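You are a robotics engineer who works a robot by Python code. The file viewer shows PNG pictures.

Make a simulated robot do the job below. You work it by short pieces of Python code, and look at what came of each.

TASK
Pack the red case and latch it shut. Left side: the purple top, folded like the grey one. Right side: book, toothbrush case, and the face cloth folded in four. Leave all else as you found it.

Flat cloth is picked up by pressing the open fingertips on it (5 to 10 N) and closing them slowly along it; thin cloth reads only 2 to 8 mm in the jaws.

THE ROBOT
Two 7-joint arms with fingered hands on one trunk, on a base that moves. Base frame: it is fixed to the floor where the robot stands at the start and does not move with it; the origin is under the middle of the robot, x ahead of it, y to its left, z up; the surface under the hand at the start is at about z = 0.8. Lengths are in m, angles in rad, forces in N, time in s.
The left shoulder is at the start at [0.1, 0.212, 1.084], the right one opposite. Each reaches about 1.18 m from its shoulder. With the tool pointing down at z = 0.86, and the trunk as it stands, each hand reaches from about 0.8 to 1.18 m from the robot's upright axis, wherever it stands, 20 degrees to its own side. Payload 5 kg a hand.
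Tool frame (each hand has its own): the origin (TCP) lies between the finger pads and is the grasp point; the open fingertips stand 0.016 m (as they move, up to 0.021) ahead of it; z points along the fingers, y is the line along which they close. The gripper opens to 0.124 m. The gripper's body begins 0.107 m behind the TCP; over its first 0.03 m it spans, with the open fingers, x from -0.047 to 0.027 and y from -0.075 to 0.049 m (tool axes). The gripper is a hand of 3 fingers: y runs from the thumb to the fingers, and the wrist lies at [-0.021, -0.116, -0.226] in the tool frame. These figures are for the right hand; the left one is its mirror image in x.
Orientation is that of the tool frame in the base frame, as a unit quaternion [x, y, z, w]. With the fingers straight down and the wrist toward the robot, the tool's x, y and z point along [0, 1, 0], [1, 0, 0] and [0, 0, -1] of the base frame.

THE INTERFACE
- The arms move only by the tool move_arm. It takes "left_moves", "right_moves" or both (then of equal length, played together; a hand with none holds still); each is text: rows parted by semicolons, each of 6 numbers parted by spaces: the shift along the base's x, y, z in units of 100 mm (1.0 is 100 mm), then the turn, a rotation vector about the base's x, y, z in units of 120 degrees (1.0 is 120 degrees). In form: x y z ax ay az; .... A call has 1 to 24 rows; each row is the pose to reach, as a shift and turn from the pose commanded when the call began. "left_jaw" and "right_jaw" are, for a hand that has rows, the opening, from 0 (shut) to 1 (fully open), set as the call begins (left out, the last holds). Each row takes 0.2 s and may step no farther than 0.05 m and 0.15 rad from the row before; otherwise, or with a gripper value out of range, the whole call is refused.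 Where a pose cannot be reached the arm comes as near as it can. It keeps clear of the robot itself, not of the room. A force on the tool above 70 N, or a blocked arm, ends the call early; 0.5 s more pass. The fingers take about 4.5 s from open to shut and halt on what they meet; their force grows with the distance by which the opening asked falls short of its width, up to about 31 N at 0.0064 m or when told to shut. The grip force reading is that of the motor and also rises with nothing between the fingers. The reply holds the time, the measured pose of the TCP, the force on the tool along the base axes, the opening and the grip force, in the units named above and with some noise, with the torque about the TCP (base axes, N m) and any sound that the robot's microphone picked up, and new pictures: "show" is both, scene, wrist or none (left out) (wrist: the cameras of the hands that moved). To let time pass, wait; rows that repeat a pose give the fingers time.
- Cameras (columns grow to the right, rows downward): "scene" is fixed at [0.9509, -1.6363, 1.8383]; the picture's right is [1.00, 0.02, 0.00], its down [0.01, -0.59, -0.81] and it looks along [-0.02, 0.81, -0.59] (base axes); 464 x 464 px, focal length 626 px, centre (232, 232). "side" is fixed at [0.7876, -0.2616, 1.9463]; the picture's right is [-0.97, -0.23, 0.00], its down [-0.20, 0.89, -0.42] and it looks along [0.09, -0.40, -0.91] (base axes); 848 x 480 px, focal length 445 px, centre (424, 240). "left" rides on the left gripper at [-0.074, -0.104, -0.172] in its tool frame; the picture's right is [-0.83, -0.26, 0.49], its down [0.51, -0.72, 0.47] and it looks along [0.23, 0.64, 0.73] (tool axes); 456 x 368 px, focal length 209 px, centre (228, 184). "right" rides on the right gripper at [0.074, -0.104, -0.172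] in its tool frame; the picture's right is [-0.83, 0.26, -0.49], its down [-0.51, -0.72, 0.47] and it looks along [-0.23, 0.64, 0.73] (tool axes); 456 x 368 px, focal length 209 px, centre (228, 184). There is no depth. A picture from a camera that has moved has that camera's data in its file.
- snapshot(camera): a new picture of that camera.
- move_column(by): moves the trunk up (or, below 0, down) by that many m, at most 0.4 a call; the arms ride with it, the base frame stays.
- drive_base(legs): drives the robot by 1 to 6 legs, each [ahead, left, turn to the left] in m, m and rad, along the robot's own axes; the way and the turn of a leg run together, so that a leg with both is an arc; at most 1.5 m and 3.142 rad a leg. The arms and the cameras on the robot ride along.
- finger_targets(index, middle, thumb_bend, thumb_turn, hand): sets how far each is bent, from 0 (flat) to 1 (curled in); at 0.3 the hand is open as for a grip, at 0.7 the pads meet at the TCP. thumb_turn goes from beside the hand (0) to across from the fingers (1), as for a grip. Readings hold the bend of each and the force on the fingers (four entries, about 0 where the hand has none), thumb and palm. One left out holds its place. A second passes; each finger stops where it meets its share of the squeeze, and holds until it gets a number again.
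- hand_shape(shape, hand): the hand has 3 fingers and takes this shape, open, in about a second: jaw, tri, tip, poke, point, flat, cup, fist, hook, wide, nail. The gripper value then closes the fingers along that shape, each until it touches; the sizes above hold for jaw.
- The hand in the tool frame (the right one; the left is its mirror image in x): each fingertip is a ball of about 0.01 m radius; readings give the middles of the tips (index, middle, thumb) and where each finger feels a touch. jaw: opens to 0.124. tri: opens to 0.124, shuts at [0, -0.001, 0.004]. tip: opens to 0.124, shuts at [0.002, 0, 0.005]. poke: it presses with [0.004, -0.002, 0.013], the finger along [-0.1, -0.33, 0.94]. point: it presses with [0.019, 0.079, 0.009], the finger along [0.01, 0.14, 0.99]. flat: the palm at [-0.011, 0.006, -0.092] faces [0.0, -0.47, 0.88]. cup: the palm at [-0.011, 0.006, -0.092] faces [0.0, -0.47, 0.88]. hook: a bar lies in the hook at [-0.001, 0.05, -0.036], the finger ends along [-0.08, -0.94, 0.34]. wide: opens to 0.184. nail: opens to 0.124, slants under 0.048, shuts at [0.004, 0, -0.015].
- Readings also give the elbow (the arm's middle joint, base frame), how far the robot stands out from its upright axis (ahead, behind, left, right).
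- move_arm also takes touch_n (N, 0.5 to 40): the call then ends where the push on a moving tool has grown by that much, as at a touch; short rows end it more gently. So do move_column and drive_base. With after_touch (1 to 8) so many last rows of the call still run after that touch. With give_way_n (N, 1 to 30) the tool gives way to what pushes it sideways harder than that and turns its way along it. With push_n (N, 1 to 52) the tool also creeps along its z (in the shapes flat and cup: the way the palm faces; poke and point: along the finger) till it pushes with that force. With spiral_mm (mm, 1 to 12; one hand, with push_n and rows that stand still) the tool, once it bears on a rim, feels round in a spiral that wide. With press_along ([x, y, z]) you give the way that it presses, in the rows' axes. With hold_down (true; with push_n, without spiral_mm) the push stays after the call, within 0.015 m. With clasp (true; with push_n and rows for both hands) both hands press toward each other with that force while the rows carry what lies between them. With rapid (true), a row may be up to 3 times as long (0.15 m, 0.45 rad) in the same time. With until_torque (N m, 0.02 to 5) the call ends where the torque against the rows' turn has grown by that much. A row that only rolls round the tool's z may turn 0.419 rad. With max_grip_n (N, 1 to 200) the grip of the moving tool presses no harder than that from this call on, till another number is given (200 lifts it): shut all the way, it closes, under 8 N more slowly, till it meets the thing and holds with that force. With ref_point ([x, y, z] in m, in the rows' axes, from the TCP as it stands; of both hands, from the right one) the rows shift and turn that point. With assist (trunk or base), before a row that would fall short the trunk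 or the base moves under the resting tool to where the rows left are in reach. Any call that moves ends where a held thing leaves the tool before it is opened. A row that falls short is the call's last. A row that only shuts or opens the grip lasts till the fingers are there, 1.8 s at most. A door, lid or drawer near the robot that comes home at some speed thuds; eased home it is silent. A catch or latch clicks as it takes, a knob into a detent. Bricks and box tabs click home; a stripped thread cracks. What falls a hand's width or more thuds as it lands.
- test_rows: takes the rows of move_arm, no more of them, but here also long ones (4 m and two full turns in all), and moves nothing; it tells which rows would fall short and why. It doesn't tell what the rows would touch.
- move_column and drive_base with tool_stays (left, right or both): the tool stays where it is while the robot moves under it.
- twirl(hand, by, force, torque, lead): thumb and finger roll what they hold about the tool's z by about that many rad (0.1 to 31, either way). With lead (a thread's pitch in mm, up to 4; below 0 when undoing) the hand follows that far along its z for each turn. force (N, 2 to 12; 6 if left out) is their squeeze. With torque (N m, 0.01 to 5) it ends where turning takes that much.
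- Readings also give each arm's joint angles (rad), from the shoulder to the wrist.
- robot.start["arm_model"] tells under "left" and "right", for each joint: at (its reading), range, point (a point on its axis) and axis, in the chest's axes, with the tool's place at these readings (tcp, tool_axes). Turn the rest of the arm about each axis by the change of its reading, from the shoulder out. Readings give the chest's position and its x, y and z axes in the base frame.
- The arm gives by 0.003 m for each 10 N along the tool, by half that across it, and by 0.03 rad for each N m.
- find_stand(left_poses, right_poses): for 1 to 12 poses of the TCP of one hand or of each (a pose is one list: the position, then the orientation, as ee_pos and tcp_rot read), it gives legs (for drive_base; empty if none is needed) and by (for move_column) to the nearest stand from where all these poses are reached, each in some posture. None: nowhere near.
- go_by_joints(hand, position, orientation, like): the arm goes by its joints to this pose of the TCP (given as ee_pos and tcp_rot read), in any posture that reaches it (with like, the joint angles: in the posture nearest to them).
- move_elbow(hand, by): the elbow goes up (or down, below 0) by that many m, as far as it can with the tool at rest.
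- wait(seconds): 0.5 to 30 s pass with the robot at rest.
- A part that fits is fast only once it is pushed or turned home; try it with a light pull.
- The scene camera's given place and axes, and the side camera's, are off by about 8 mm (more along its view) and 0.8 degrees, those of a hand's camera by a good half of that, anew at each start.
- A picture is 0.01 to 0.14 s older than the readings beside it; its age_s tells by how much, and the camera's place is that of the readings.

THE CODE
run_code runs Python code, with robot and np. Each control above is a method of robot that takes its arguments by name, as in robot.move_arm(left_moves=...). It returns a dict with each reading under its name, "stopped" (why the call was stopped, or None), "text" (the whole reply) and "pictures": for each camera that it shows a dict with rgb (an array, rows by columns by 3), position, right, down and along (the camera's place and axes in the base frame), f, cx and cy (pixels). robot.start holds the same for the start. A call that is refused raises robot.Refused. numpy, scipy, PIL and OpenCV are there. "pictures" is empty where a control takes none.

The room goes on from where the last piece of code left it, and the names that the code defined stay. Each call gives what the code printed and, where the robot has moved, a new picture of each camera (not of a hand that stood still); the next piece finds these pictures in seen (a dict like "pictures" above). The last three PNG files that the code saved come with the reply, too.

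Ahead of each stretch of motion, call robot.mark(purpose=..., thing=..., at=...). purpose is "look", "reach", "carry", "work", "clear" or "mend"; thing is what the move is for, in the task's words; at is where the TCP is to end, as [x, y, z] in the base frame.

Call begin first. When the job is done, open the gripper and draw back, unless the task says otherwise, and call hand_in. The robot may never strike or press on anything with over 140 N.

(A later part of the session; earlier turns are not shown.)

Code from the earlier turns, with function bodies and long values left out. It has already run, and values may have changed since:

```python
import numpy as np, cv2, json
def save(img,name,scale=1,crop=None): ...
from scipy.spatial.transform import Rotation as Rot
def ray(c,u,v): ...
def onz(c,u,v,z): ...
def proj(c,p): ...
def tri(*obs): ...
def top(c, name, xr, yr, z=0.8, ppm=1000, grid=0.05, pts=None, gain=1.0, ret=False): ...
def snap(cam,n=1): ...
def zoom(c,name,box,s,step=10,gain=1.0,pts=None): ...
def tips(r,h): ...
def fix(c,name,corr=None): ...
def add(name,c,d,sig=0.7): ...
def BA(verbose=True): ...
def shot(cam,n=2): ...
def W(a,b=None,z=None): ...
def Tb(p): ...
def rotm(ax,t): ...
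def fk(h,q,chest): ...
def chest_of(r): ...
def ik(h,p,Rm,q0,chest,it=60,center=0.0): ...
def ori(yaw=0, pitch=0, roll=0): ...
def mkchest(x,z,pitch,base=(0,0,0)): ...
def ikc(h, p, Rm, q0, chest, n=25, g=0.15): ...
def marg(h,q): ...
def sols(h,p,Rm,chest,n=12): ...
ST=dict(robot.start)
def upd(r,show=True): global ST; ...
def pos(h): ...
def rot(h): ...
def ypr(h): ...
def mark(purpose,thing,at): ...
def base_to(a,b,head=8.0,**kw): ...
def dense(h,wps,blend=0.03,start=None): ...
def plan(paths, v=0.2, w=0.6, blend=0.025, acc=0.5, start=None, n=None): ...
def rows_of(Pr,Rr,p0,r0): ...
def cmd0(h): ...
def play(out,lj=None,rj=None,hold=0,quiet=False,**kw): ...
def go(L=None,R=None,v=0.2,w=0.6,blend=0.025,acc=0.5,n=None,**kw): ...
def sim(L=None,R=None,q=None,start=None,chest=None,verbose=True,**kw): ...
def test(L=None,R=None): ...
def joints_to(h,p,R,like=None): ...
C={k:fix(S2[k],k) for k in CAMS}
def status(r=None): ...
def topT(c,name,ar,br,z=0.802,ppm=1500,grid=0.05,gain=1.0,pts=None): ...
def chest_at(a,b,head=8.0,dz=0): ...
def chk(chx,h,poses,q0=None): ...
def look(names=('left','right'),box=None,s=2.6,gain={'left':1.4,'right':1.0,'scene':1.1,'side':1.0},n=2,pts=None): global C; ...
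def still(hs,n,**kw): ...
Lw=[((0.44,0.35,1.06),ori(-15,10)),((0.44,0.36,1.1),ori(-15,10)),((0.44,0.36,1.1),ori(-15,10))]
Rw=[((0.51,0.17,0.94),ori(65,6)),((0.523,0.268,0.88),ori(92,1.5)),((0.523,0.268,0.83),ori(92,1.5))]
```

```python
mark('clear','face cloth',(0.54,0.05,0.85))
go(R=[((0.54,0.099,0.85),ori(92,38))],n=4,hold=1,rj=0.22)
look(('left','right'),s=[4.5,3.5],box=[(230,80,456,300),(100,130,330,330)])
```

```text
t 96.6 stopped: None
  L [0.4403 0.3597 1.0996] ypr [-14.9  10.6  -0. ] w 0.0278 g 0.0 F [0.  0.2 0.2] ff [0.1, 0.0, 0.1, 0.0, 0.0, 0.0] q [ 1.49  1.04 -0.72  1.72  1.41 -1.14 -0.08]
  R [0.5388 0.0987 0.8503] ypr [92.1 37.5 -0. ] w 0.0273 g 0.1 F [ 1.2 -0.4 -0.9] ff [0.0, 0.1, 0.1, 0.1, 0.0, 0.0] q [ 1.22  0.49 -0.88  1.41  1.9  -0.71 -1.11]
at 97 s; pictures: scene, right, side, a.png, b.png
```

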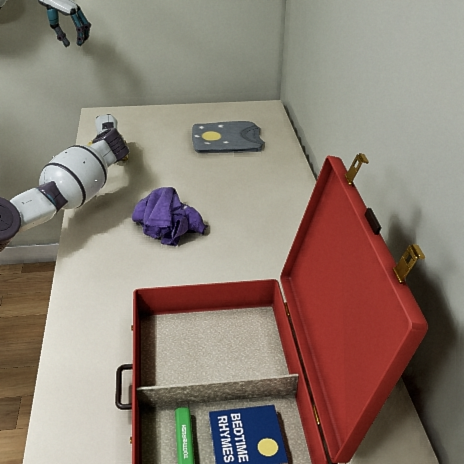

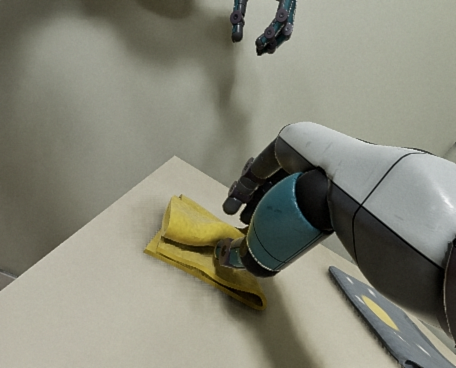

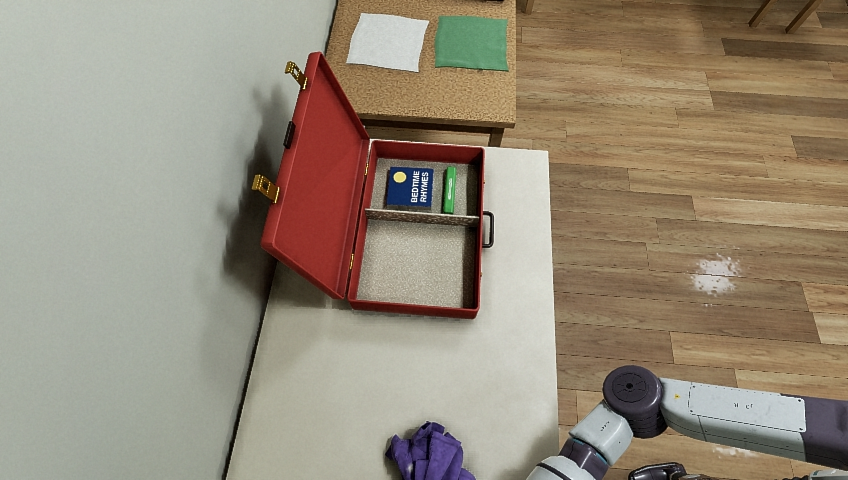

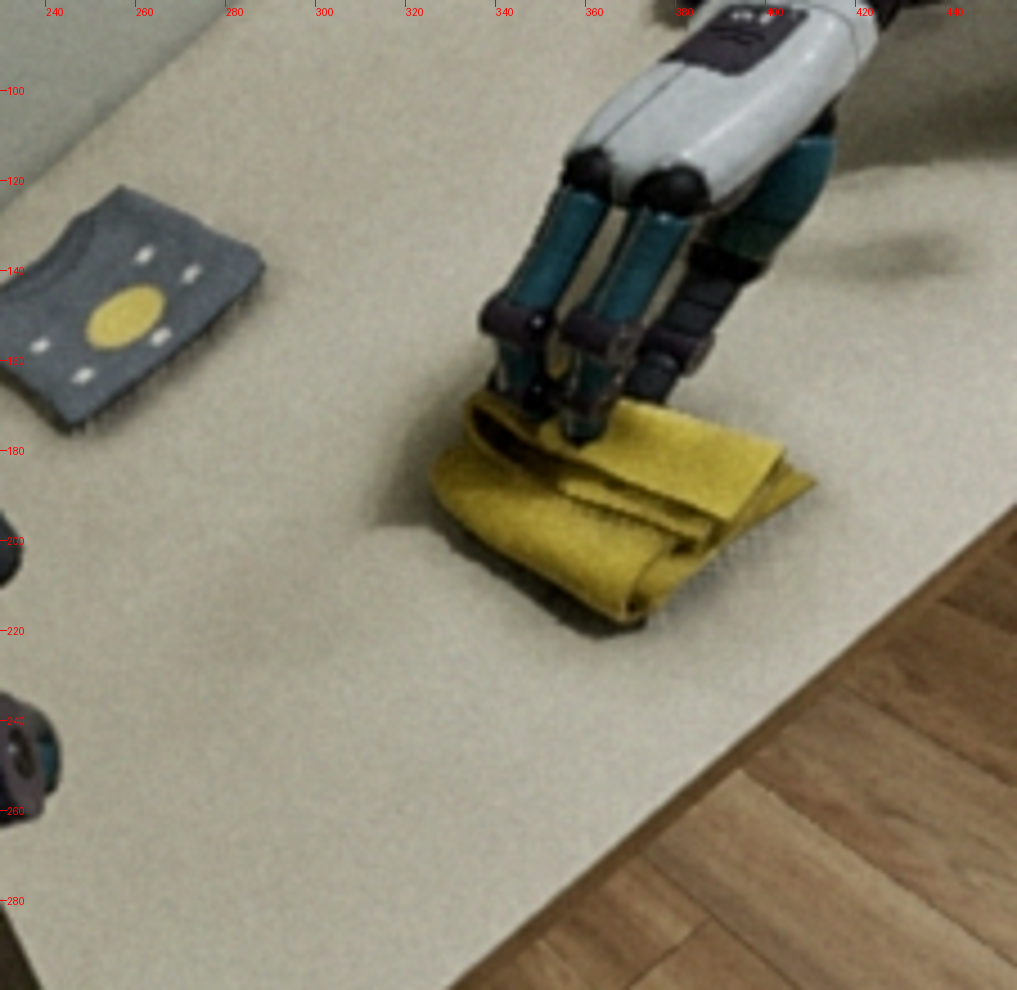

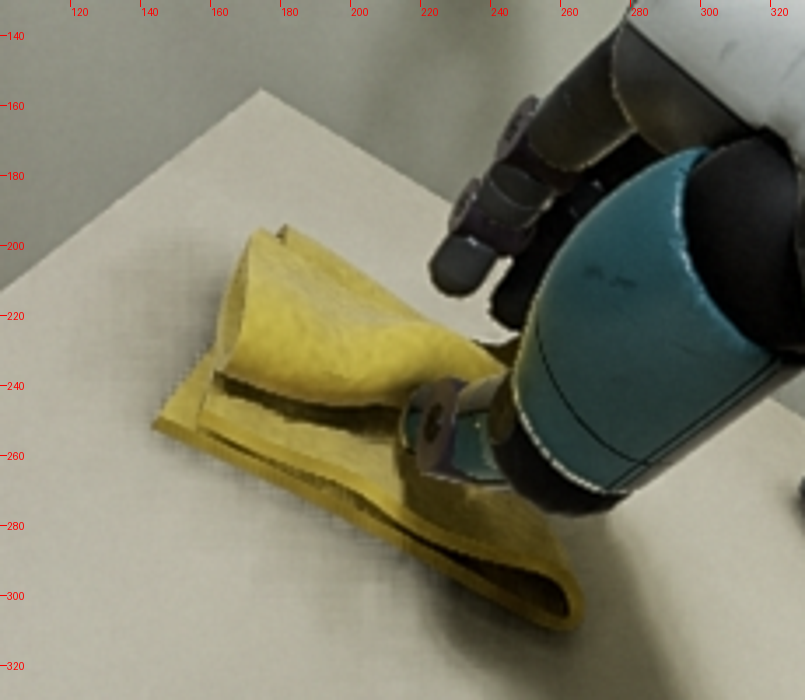

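```python
for n,o in dict(top=((391.8,196),(173.7,195.7)),low=((383.3,202.9),(181.7,194.9)),loop=((404,180),(162.9,235.7)),base=((411.6,187.1),(143.4,251.4))).items():
    p,e=tri((C['left'],*o[0]),(C['right'],*o[1]));print(n,Tb(p),np.round(e,4))
for n,(u,v,z) in dict(topmid=(610,462,0.84),topfar=(475,405,0.84),lowmid=(620,503,0.828),lowfar=(560,485,0.828),foldN=(632,618,0.812),foldF=(432,470,0.812)).items(): print(n,Tb(onz(C['left'],230+u/4.5,80+v/4.5,z)))
print(Tb(tips(ST,'right')))
```

```text
top [0.4713 0.1236 0.8401] [0.0005 0.0005]
low [0.4762 0.142  0.8376] [0.0036 0.0036]
loop [0.4839 0.0742 0.8229] [0.0025 0.0025]
base [0.4751 0.0696 0.8029] [0.001 0.001]
topmid [0.5238 0.124  0.84  ]
topfar [0.5952 0.1302 0.84  ]
lowmid [0.5126 0.1334 0.828 ]
lowfar [0.5382 0.1399 0.828 ]
foldN [0.4785 0.1696 0.812 ]
foldF [0.6023 0.161  0.812 ]
[[0.5303 0.1212 0.8608]
 [0.5529 0.1217 0.8605]
 [0.539  0.0808 0.8325]]
at 97 s; pictures: none, as the robot has not moved
```

```python
def tcp_for(p,R,off): return np.array(p,float)-Tb(R.apply(np.array(off,float)))
mark('mend','face cloth',(0.53,0.02,0.86))
R1=ori(92,-20);off=(-0.004,0.0445,0.005)
wp=[((0.535,0.10,0.885),ori(92,20)),(tcp_for((0.528,0.166,0.87),R1,off),R1),(tcp_for((0.528,0.162,0.834),R1,off),R1)]
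sim(R=wp)
go(R=wp,v=0.12,w=0.7,rj=0.56,blend=0.008)
print(Tb(tips(ST,'right')))
look(('left','right'),s=[4.5,3.5],box=[(230,80,456,300),(100,130,330,330)])
```

```text
right rows 12 min margin 0.65 max err 0.000 q end [ 1.75  0.25 -1.42  1.22  1.38 -1.27 -0.33] elbow end [ 0.39 -0.32  1.12] elbow zmin 0.95
t 99.2 stopped: None
  L [0.4403 0.3599 1.0997] ypr [-14.9  10.6  -0. ] w 0.0278 g 0.1 F [0.2 0.4 0. ] ff [0.0, 0.0, 0.1, 0.0, 0.0, 0.0] q [ 1.49  1.04 -0.72  1.72  1.41 -1.14 -0.08]
  R [0.5247 0.1219 0.8539] ypr [ 92.  -20.1   0.1] w 0.0664 g 0.0 F [0.1 0.3 0.8] ff [0.0, 0.1, 0.1, 0.0, 0.0, 0.1] q [ 1.76  0.25 -1.44  1.21  1.4  -1.26 -0.33]
[[0.5159 0.1605 0.8342]
 [0.5387 0.162  0.8345]
 [0.5263 0.0783 0.8653]]
at 99 s; pictures: scene, right, side, a.png, b.png
```

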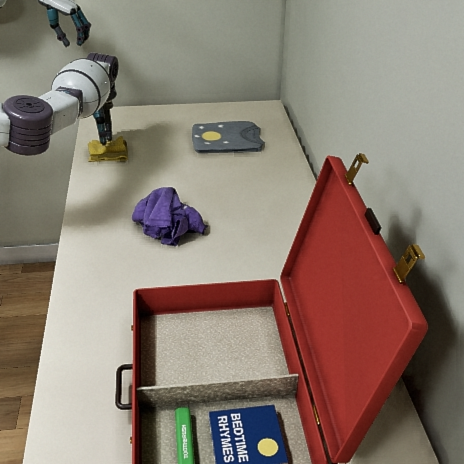

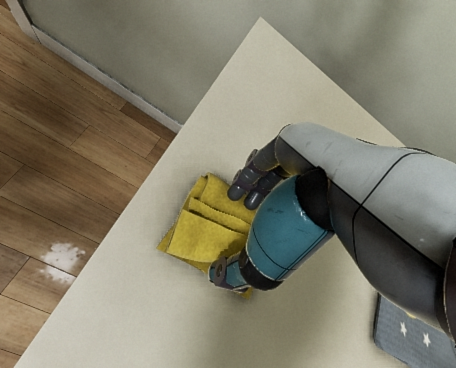

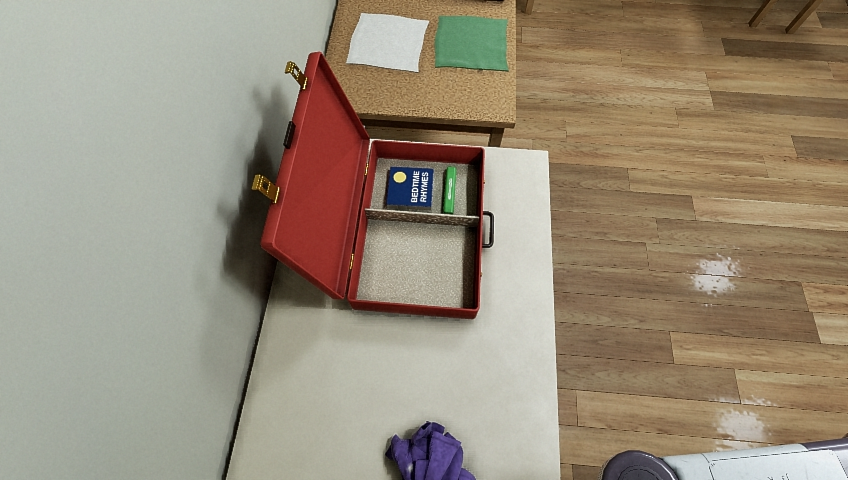

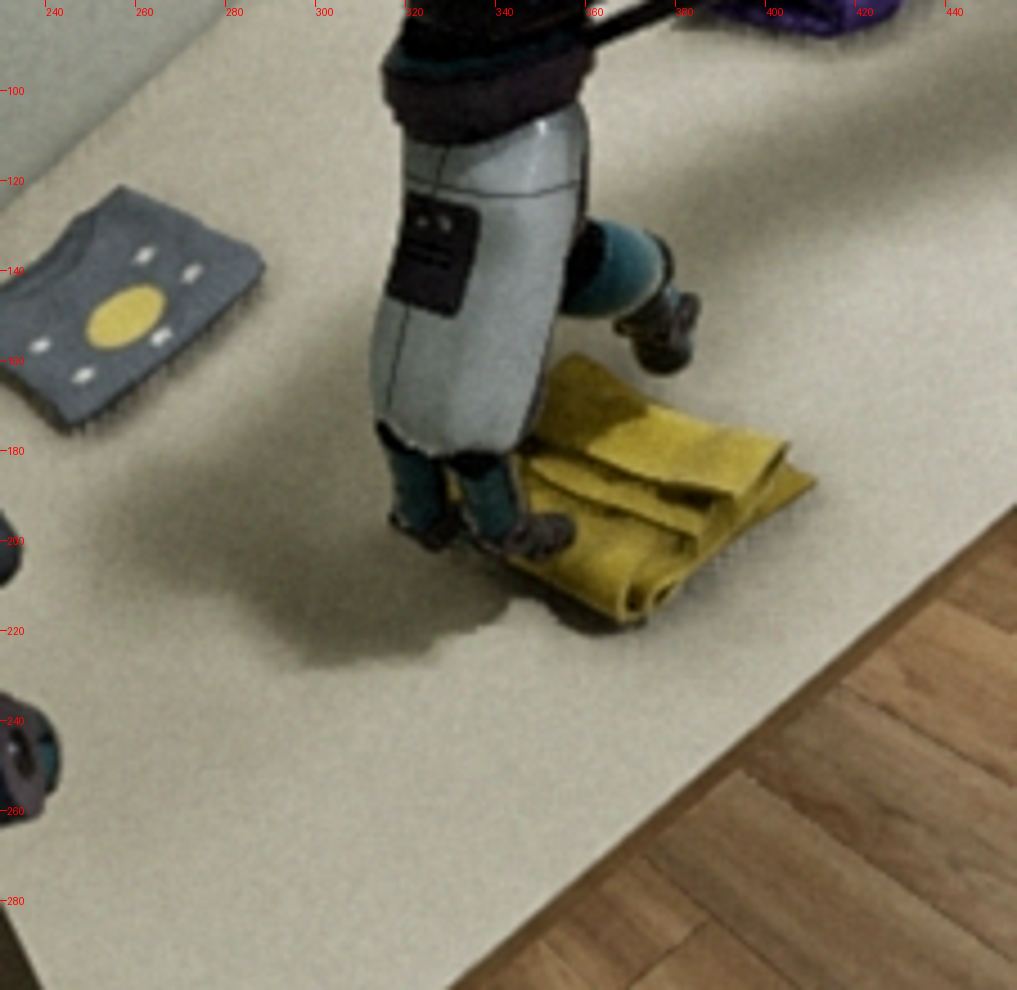

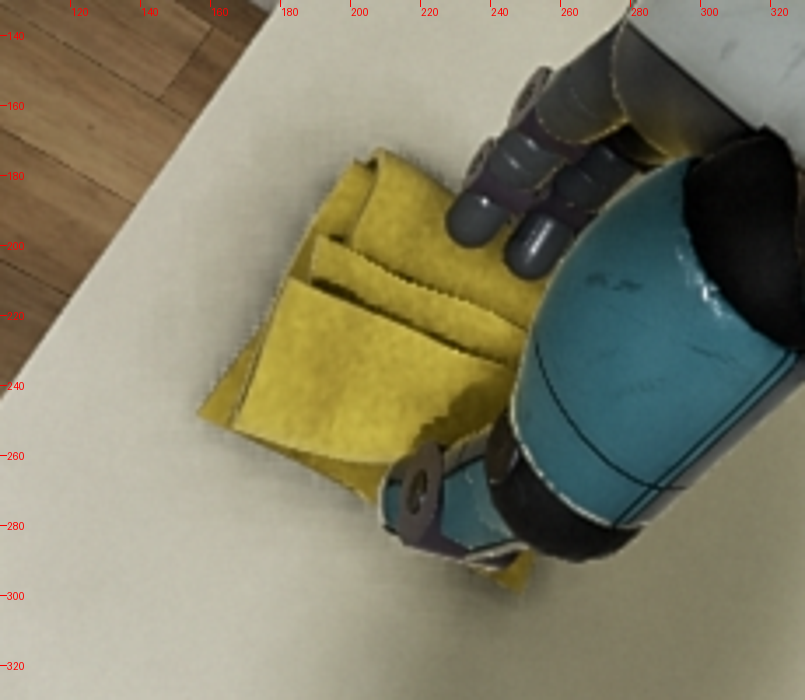

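```python
for n,o in dict(top=((393.3,190.4),(182.9,209.4)),low=((384.4,200.7),(190,196.9)),loop=((405.5,178.7),(166.9,251.7)),fold=((369,216.5),(208.3,172.6))).items():
    p,e=tri((C['left'],*o[0]),(C['right'],*o[1]));print(n,Tb(p),np.round(e,4))
wp=[(tcp_for((0.528,0.148,0.829),R1,off),R1),(tcp_for((0.528,0.105,0.829),R1,off),R1)]
go(R=wp,v=0.06,blend=0.004)
look(('left','right'),s=[4.5,3.5],box=[(230,80,456,300),(100,130,330,330)])
```

```text
top [0.4731 0.1155 0.8461] [0.0008 0.0008]
low [0.4752 0.134  0.8311] [0.0017 0.0017]
loop [0.4828 0.0739 0.8292] [0.0009 0.0009]
fold [0.4784 0.173  0.8199] [0.0005 0.0005]
t 100.7 stopped: None
  L [0.4402 0.3595 1.0997] ypr [-14.9  10.6  -0. ] w 0.0278 g 0.0 F [0.1 0.2 0.1] ff [0.1, 0.1, 0.0, 0.0, 0.0, 0.0] q [ 1.49  1.04 -0.72  1.72  1.41 -1.14 -0.08]
  R [0.5243 0.0644 0.8487] ypr [ 92.  -20.    0.1] w 0.0664 g 0.0 F [0.4 0.4 1. ] ff [0.0, 0.0, 0.0, 0.0, 0.0, 0.1] q [ 1.74  0.37 -1.44  1.35  1.4  -1.25 -0.32]
at 101 s; pictures: scene, right, side, a.png, b.png
```

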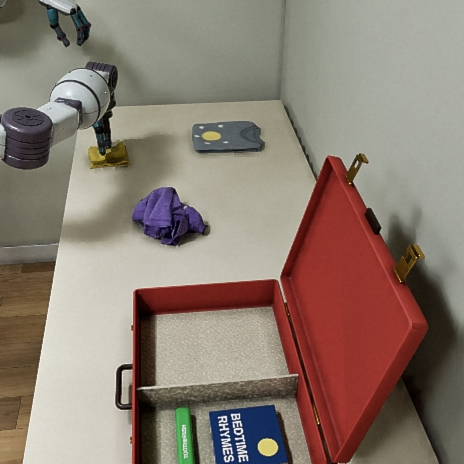

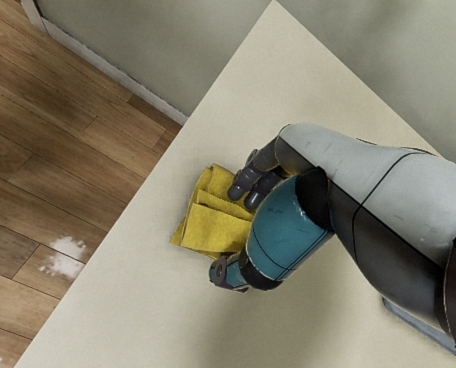

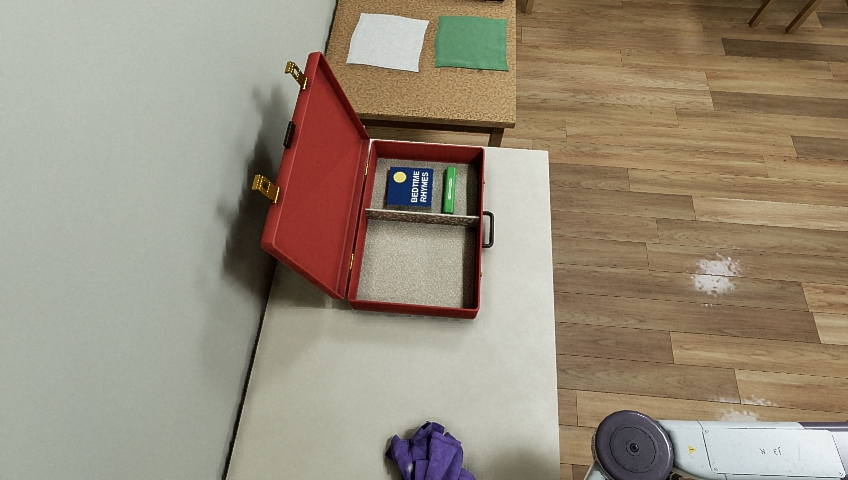

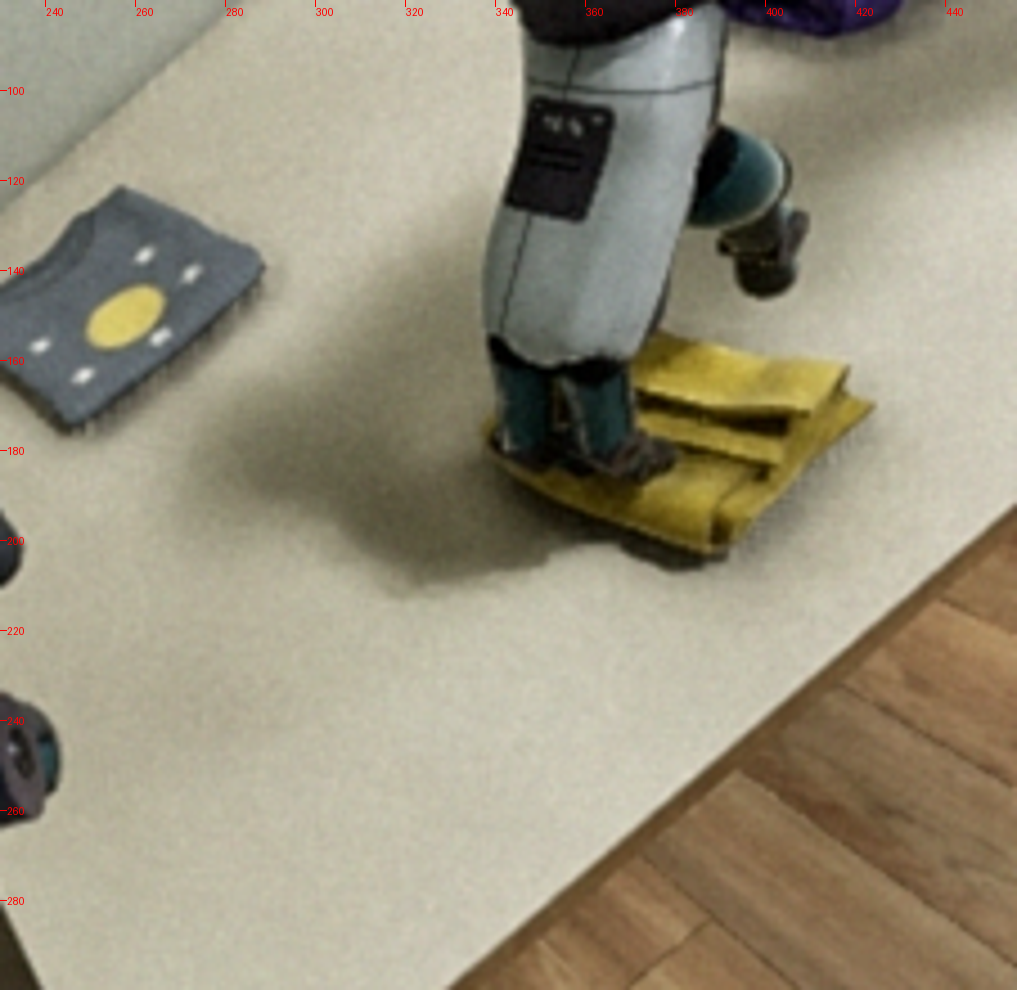

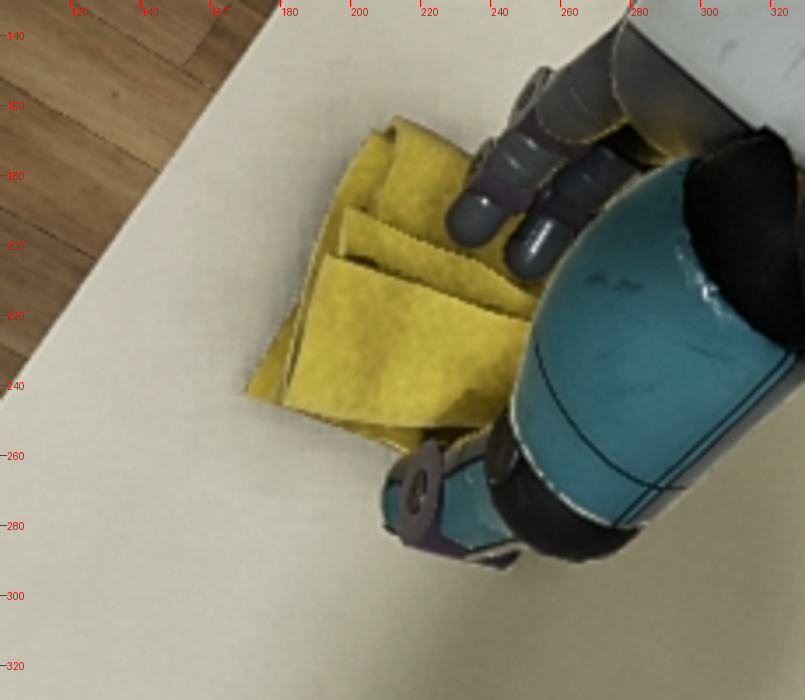

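```python
def tri2(l,r,sl=4.5,ol=(230,80),sr=3.5,orr=(100,130),c1='left',c2='right'):
    p,e=tri((C[c1],ol[0]+l[0]/sl,ol[1]+l[1]/sl),(C[c2],orr[0]+r[0]/sr,orr[1]+r[1]/sr));return Tb(p),round(e[0],4)
for n,o in dict(top=((810,415),(327,254)),low=((780,466),(344,208)),loop=((850,368),(285,403)),fold=((712,550),(397,118)),base=((875,404),(246,393))).items(): print(n,tri2(*o))
topT(C['right'],'a.png',(0.44,0.64),(-0.02,0.18),ppm=4000,z=0.83,grid=0.02)
topT(C['left'],'b.png',(0.44,0.64),(-0.02,0.18),ppm=4000,z=0.83,grid=0.02,gain=1.4)
zoom(shot('scene',3),'c.png',(70,125,150,180),12,step=10,gain=1.2)
```

```text
top (array([0.4782, 0.0684, 0.8463]), 0.0012)
low (array([0.4772, 0.0866, 0.8322]), 0.0009)
loop (array([0.4916, 0.0284, 0.8277]), 0.0009)
fold (array([0.477 , 0.1276, 0.8183]), 0.001)
base (array([0.483 , 0.0261, 0.8064]), 0.0009)
at 101 s; pictures: a.png, b.png, c.png
```

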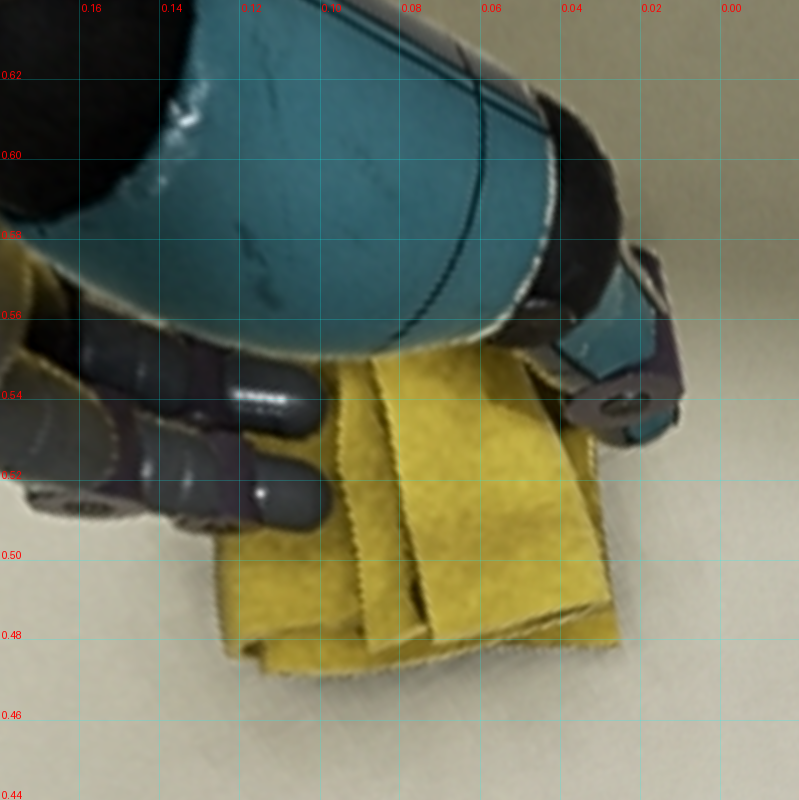

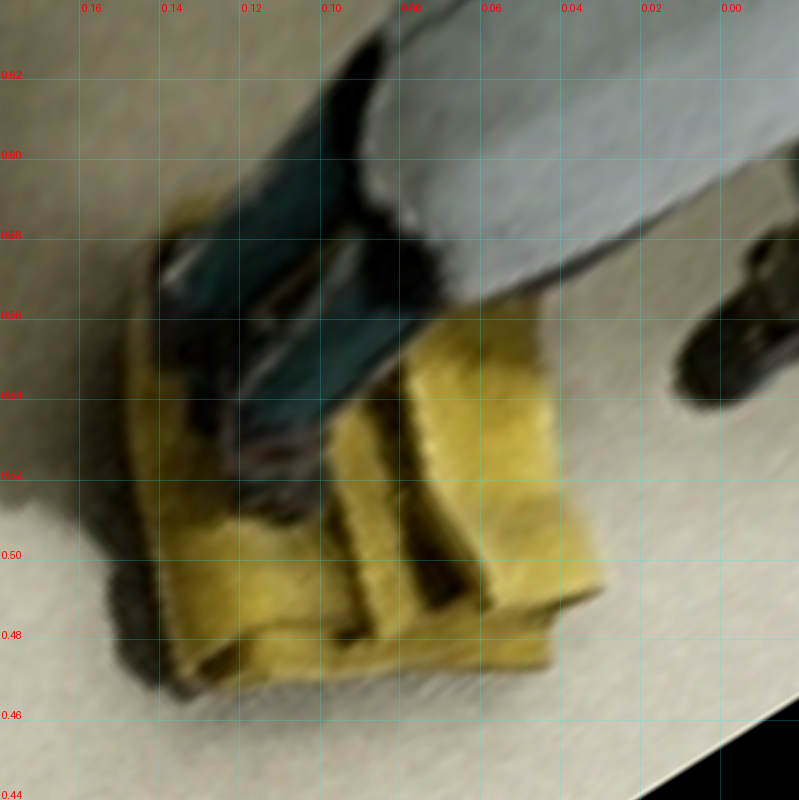

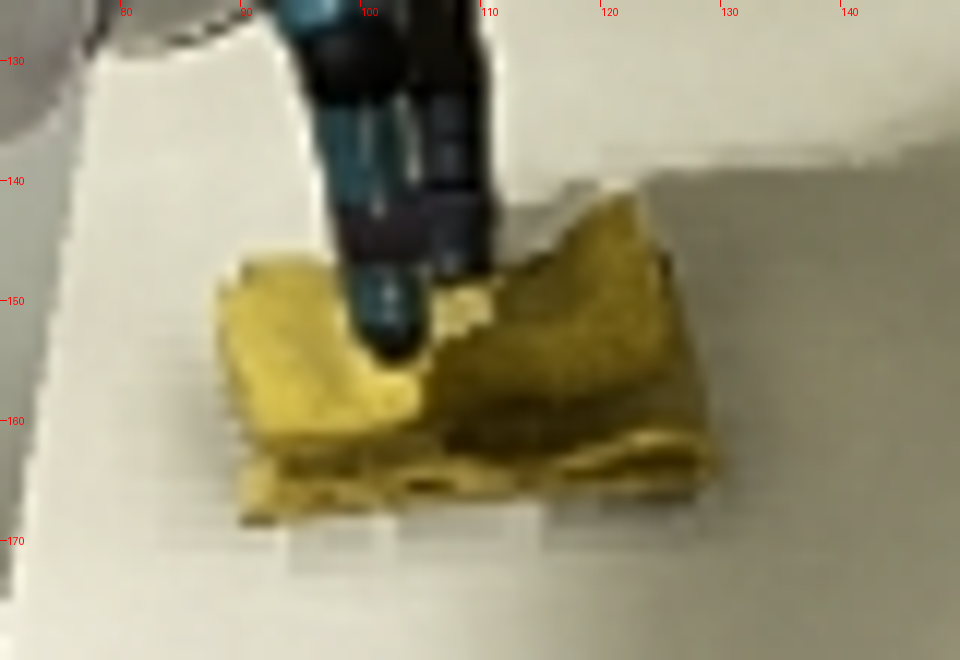

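```python
mark('mend','face cloth',(0.527,0.045,0.84))
R2=ori(92,4)
p0=tcp_for((0.529,0.107,0.833),R2,off)
go(R=[(p0,R2)],v=0.1,w=0.5,quiet=True)
print(Tb(tips(ST,'right')))
p1=np.array([0.527,0.046,0.839])
Pr=np.array([p0+(p1-p0)*min(1,(i+1)/11) for i in range(13)])
play({'right':(Pr,Rot.concatenate([R2]*13))},rj=0)
print(Tb(tips(ST,'right')))
look(('left','right'),s=[4.5,3.5],box=[(230,80,456,300),(100,130,330,330)])
```

```text
[[0.517  0.1052 0.8331]
 [0.5399 0.1065 0.8336]
 [0.5276 0.0175 0.8277]]
t 105.4 stopped: None
  > left_mean force: [0.21, 0.07, 0.04]
  > right_mean force: [0.5, 0.17, 0.22]
  L [0.4402 0.3597 1.0996] ypr [-14.8  10.4  -0. ] w 0.0278 g 0.1 F [0.1 0.1 0. ] ff [0.1, 0.0, 0.0, 0.0, 0.0, 0.1] q [ 1.48  1.04 -0.72  1.72  1.41 -1.14 -0.08]
  R [0.5259 0.0459 0.8389] ypr [92.1  4.   0.1] w 0.0 g 25.2 F [ 0.5 -0.1  0.4] ff [0.0, 0.1, 0.0, 0.1, 0.1, 0.0] q [ 1.56  0.57 -1.28  1.51  1.5  -0.92 -0.49]
[[0.5171 0.0523 0.8332]
 [0.5416 0.0543 0.8342]
 [0.5254 0.0282 0.8327]]
at 106 s; pictures: scene, right, side, a.png, b.png
```

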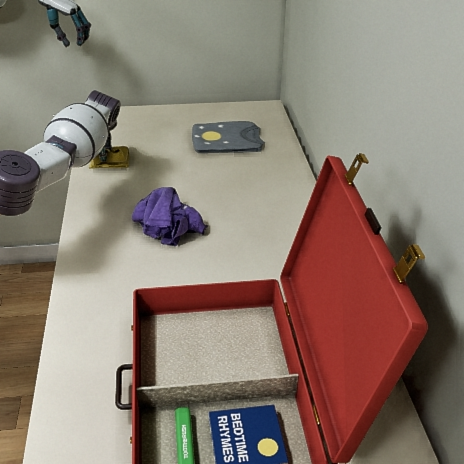

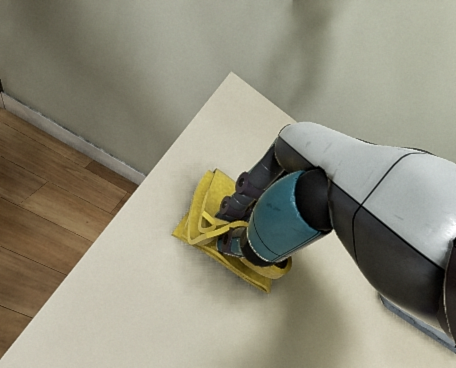

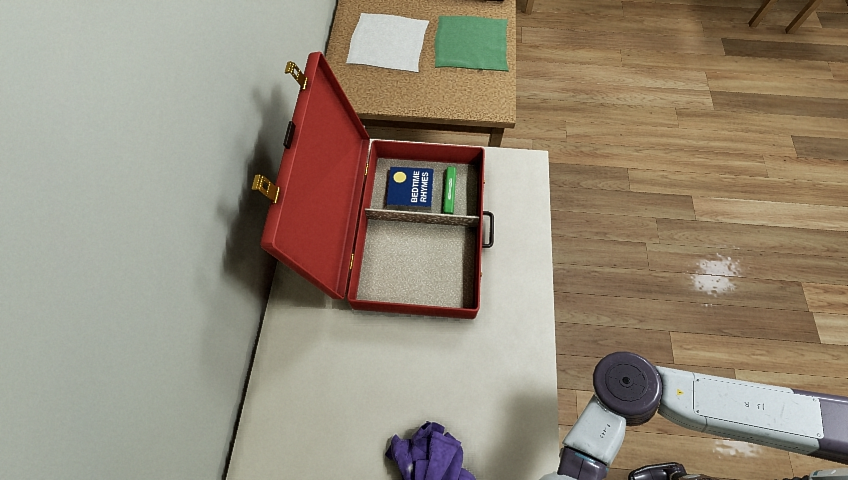

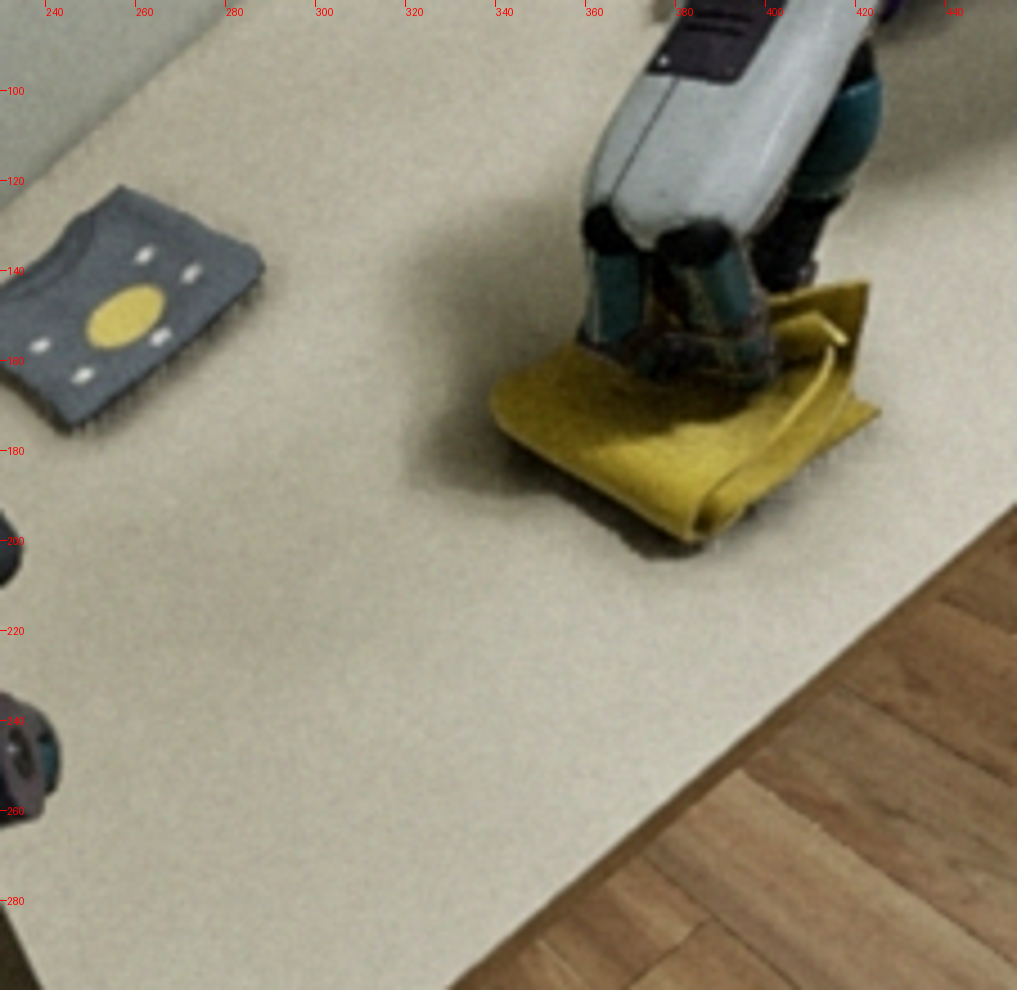

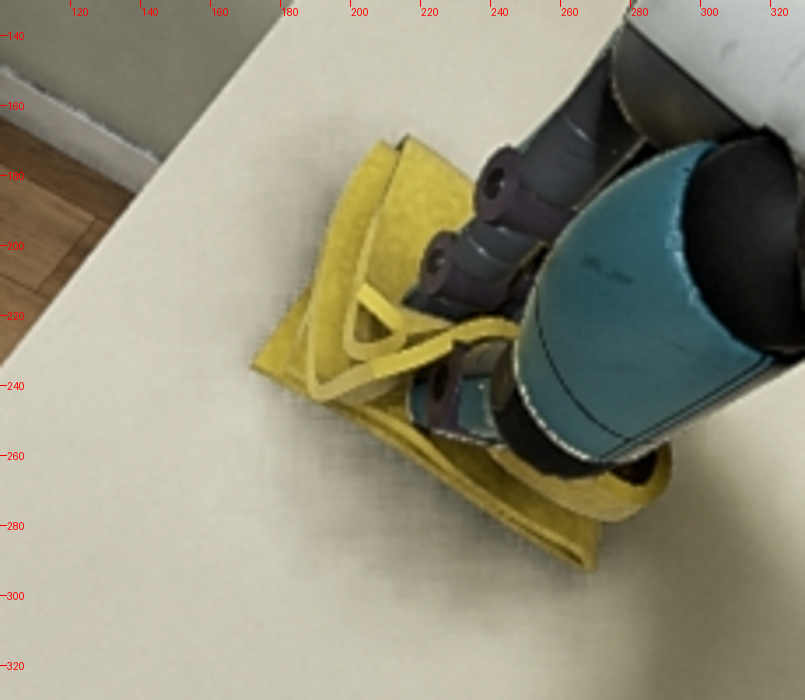

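```python
go(R=[((0.527,0.075,0.865),ori(92,6)),((0.53,0.13,0.884),ori(92,12))],v=0.1,quiet=True)
go(R=[((0.532,0.095,0.868),ori(92,28)),((0.533,0.062,0.84),ori(92,40))],v=0.08)
look(('left','right'),s=[4.5,3.5],box=[(230,80,456,300),(100,130,330,330)])
```

```text
t 109.2 stopped: None
  L [0.4404 0.36   1.0996] ypr [-14.9  10.6  -0. ] w 0.0278 g 0.0 F [0.  0.3 0.1] ff [0.0, 0.0, 0.0, 0.0, 0.0, 0.1] q [ 1.48  1.04 -0.72  1.72  1.41 -1.14 -0.08]
  R [0.532  0.0623 0.8403] ypr [92.4 39.7 -0.1] w 0.0 g 25.0 F [ 0.8 -0.  -1. ] ff [0.0, 0.0, 0.0, 0.1, 0.0, 0.0] q [ 1.17  0.55 -0.86  1.45  2.01 -0.71 -1.22]
at 109 s; pictures: scene, right, side, a.png, b.png
```

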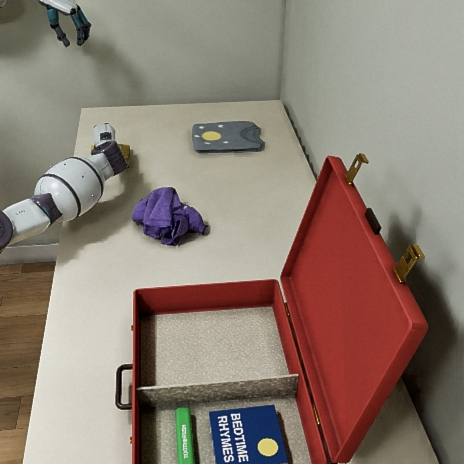

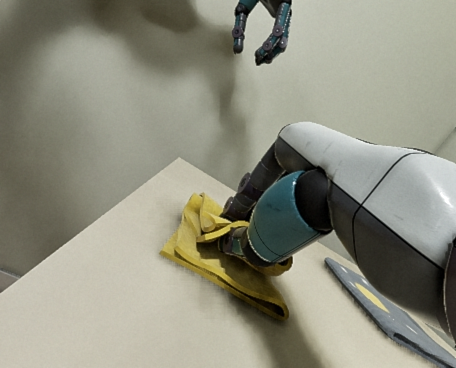

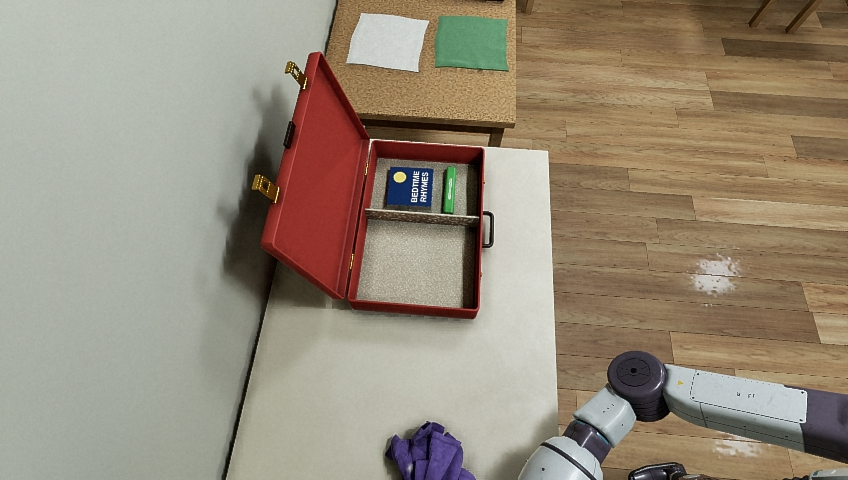

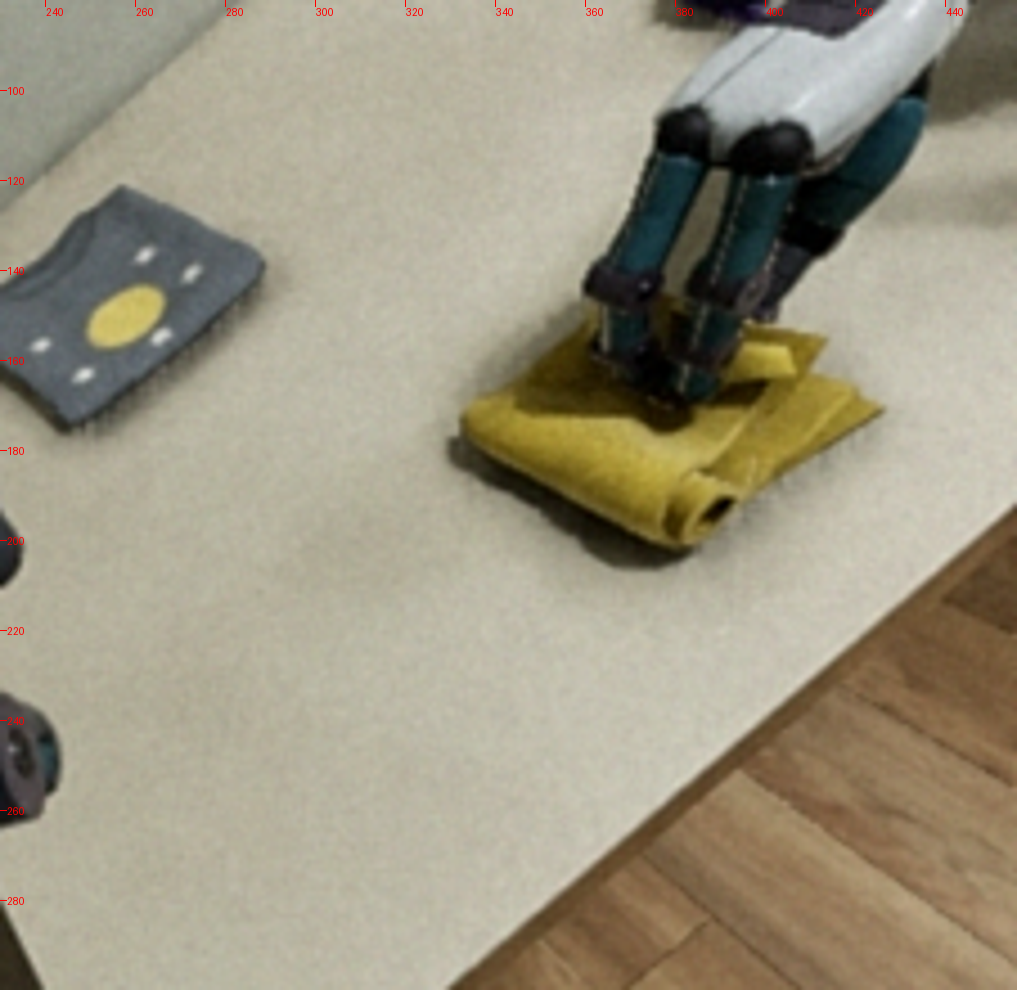

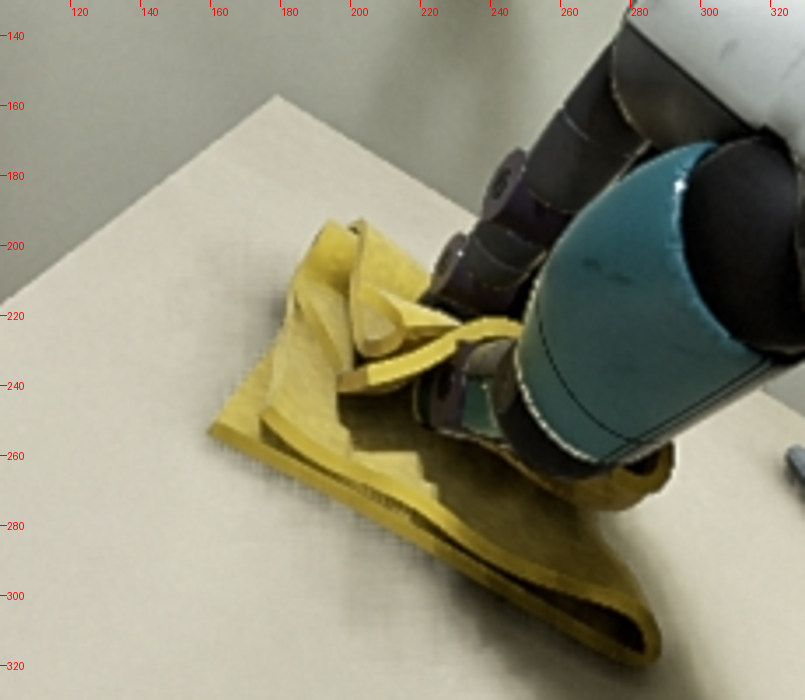

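```python
mark('clear','face cloth',(0.53,-0.02,0.9))
go(R=[((0.533,0.058,0.85),ori(92,40))],n=3,hold=1,rj=0.2,quiet=True)
go(R=[((0.533,0.0,0.85),ori(92,40)),((0.533,-0.005,0.91),ori(92,15))],v=0.1,blend=0.01)
look(('left','right'),s=[4.5,3.5],box=[(230,80,456,300),(100,130,330,330)])
zoom(shot('scene',3),'c.png',(70,125,150,180),12,step=10,gain=1.2)
```

```text
t 112.1 stopped: stopped in row 6 (right hand): the held thing left the tool; the commanded pose is now the measured one
  L [0.4404 0.3599 1.099 ] ypr [-14.9  10.4  -0.2] w 0.0278 g 0.0 F [ 0.1 -0.   0.4] ff [0.1, 0.0, 0.0, 0.0, 0.1, 0.0] q [ 1.49  1.04 -0.72  1.72  1.41 -1.14 -0.08]
  R [ 0.532  -0.0015  0.8724] ypr [92.3 30.4 -0.1] w 0.024 g 0.1 F [ 1.1 -0.2 -1.4] ff [0.0, 0.0, 0.0, 0.1, 0.0, 0.0] q [ 1.26  0.71 -0.95  1.59  1.89 -0.74 -0.98]
at 112 s; pictures: scene, right, side, a.png, b.png, c.png
```

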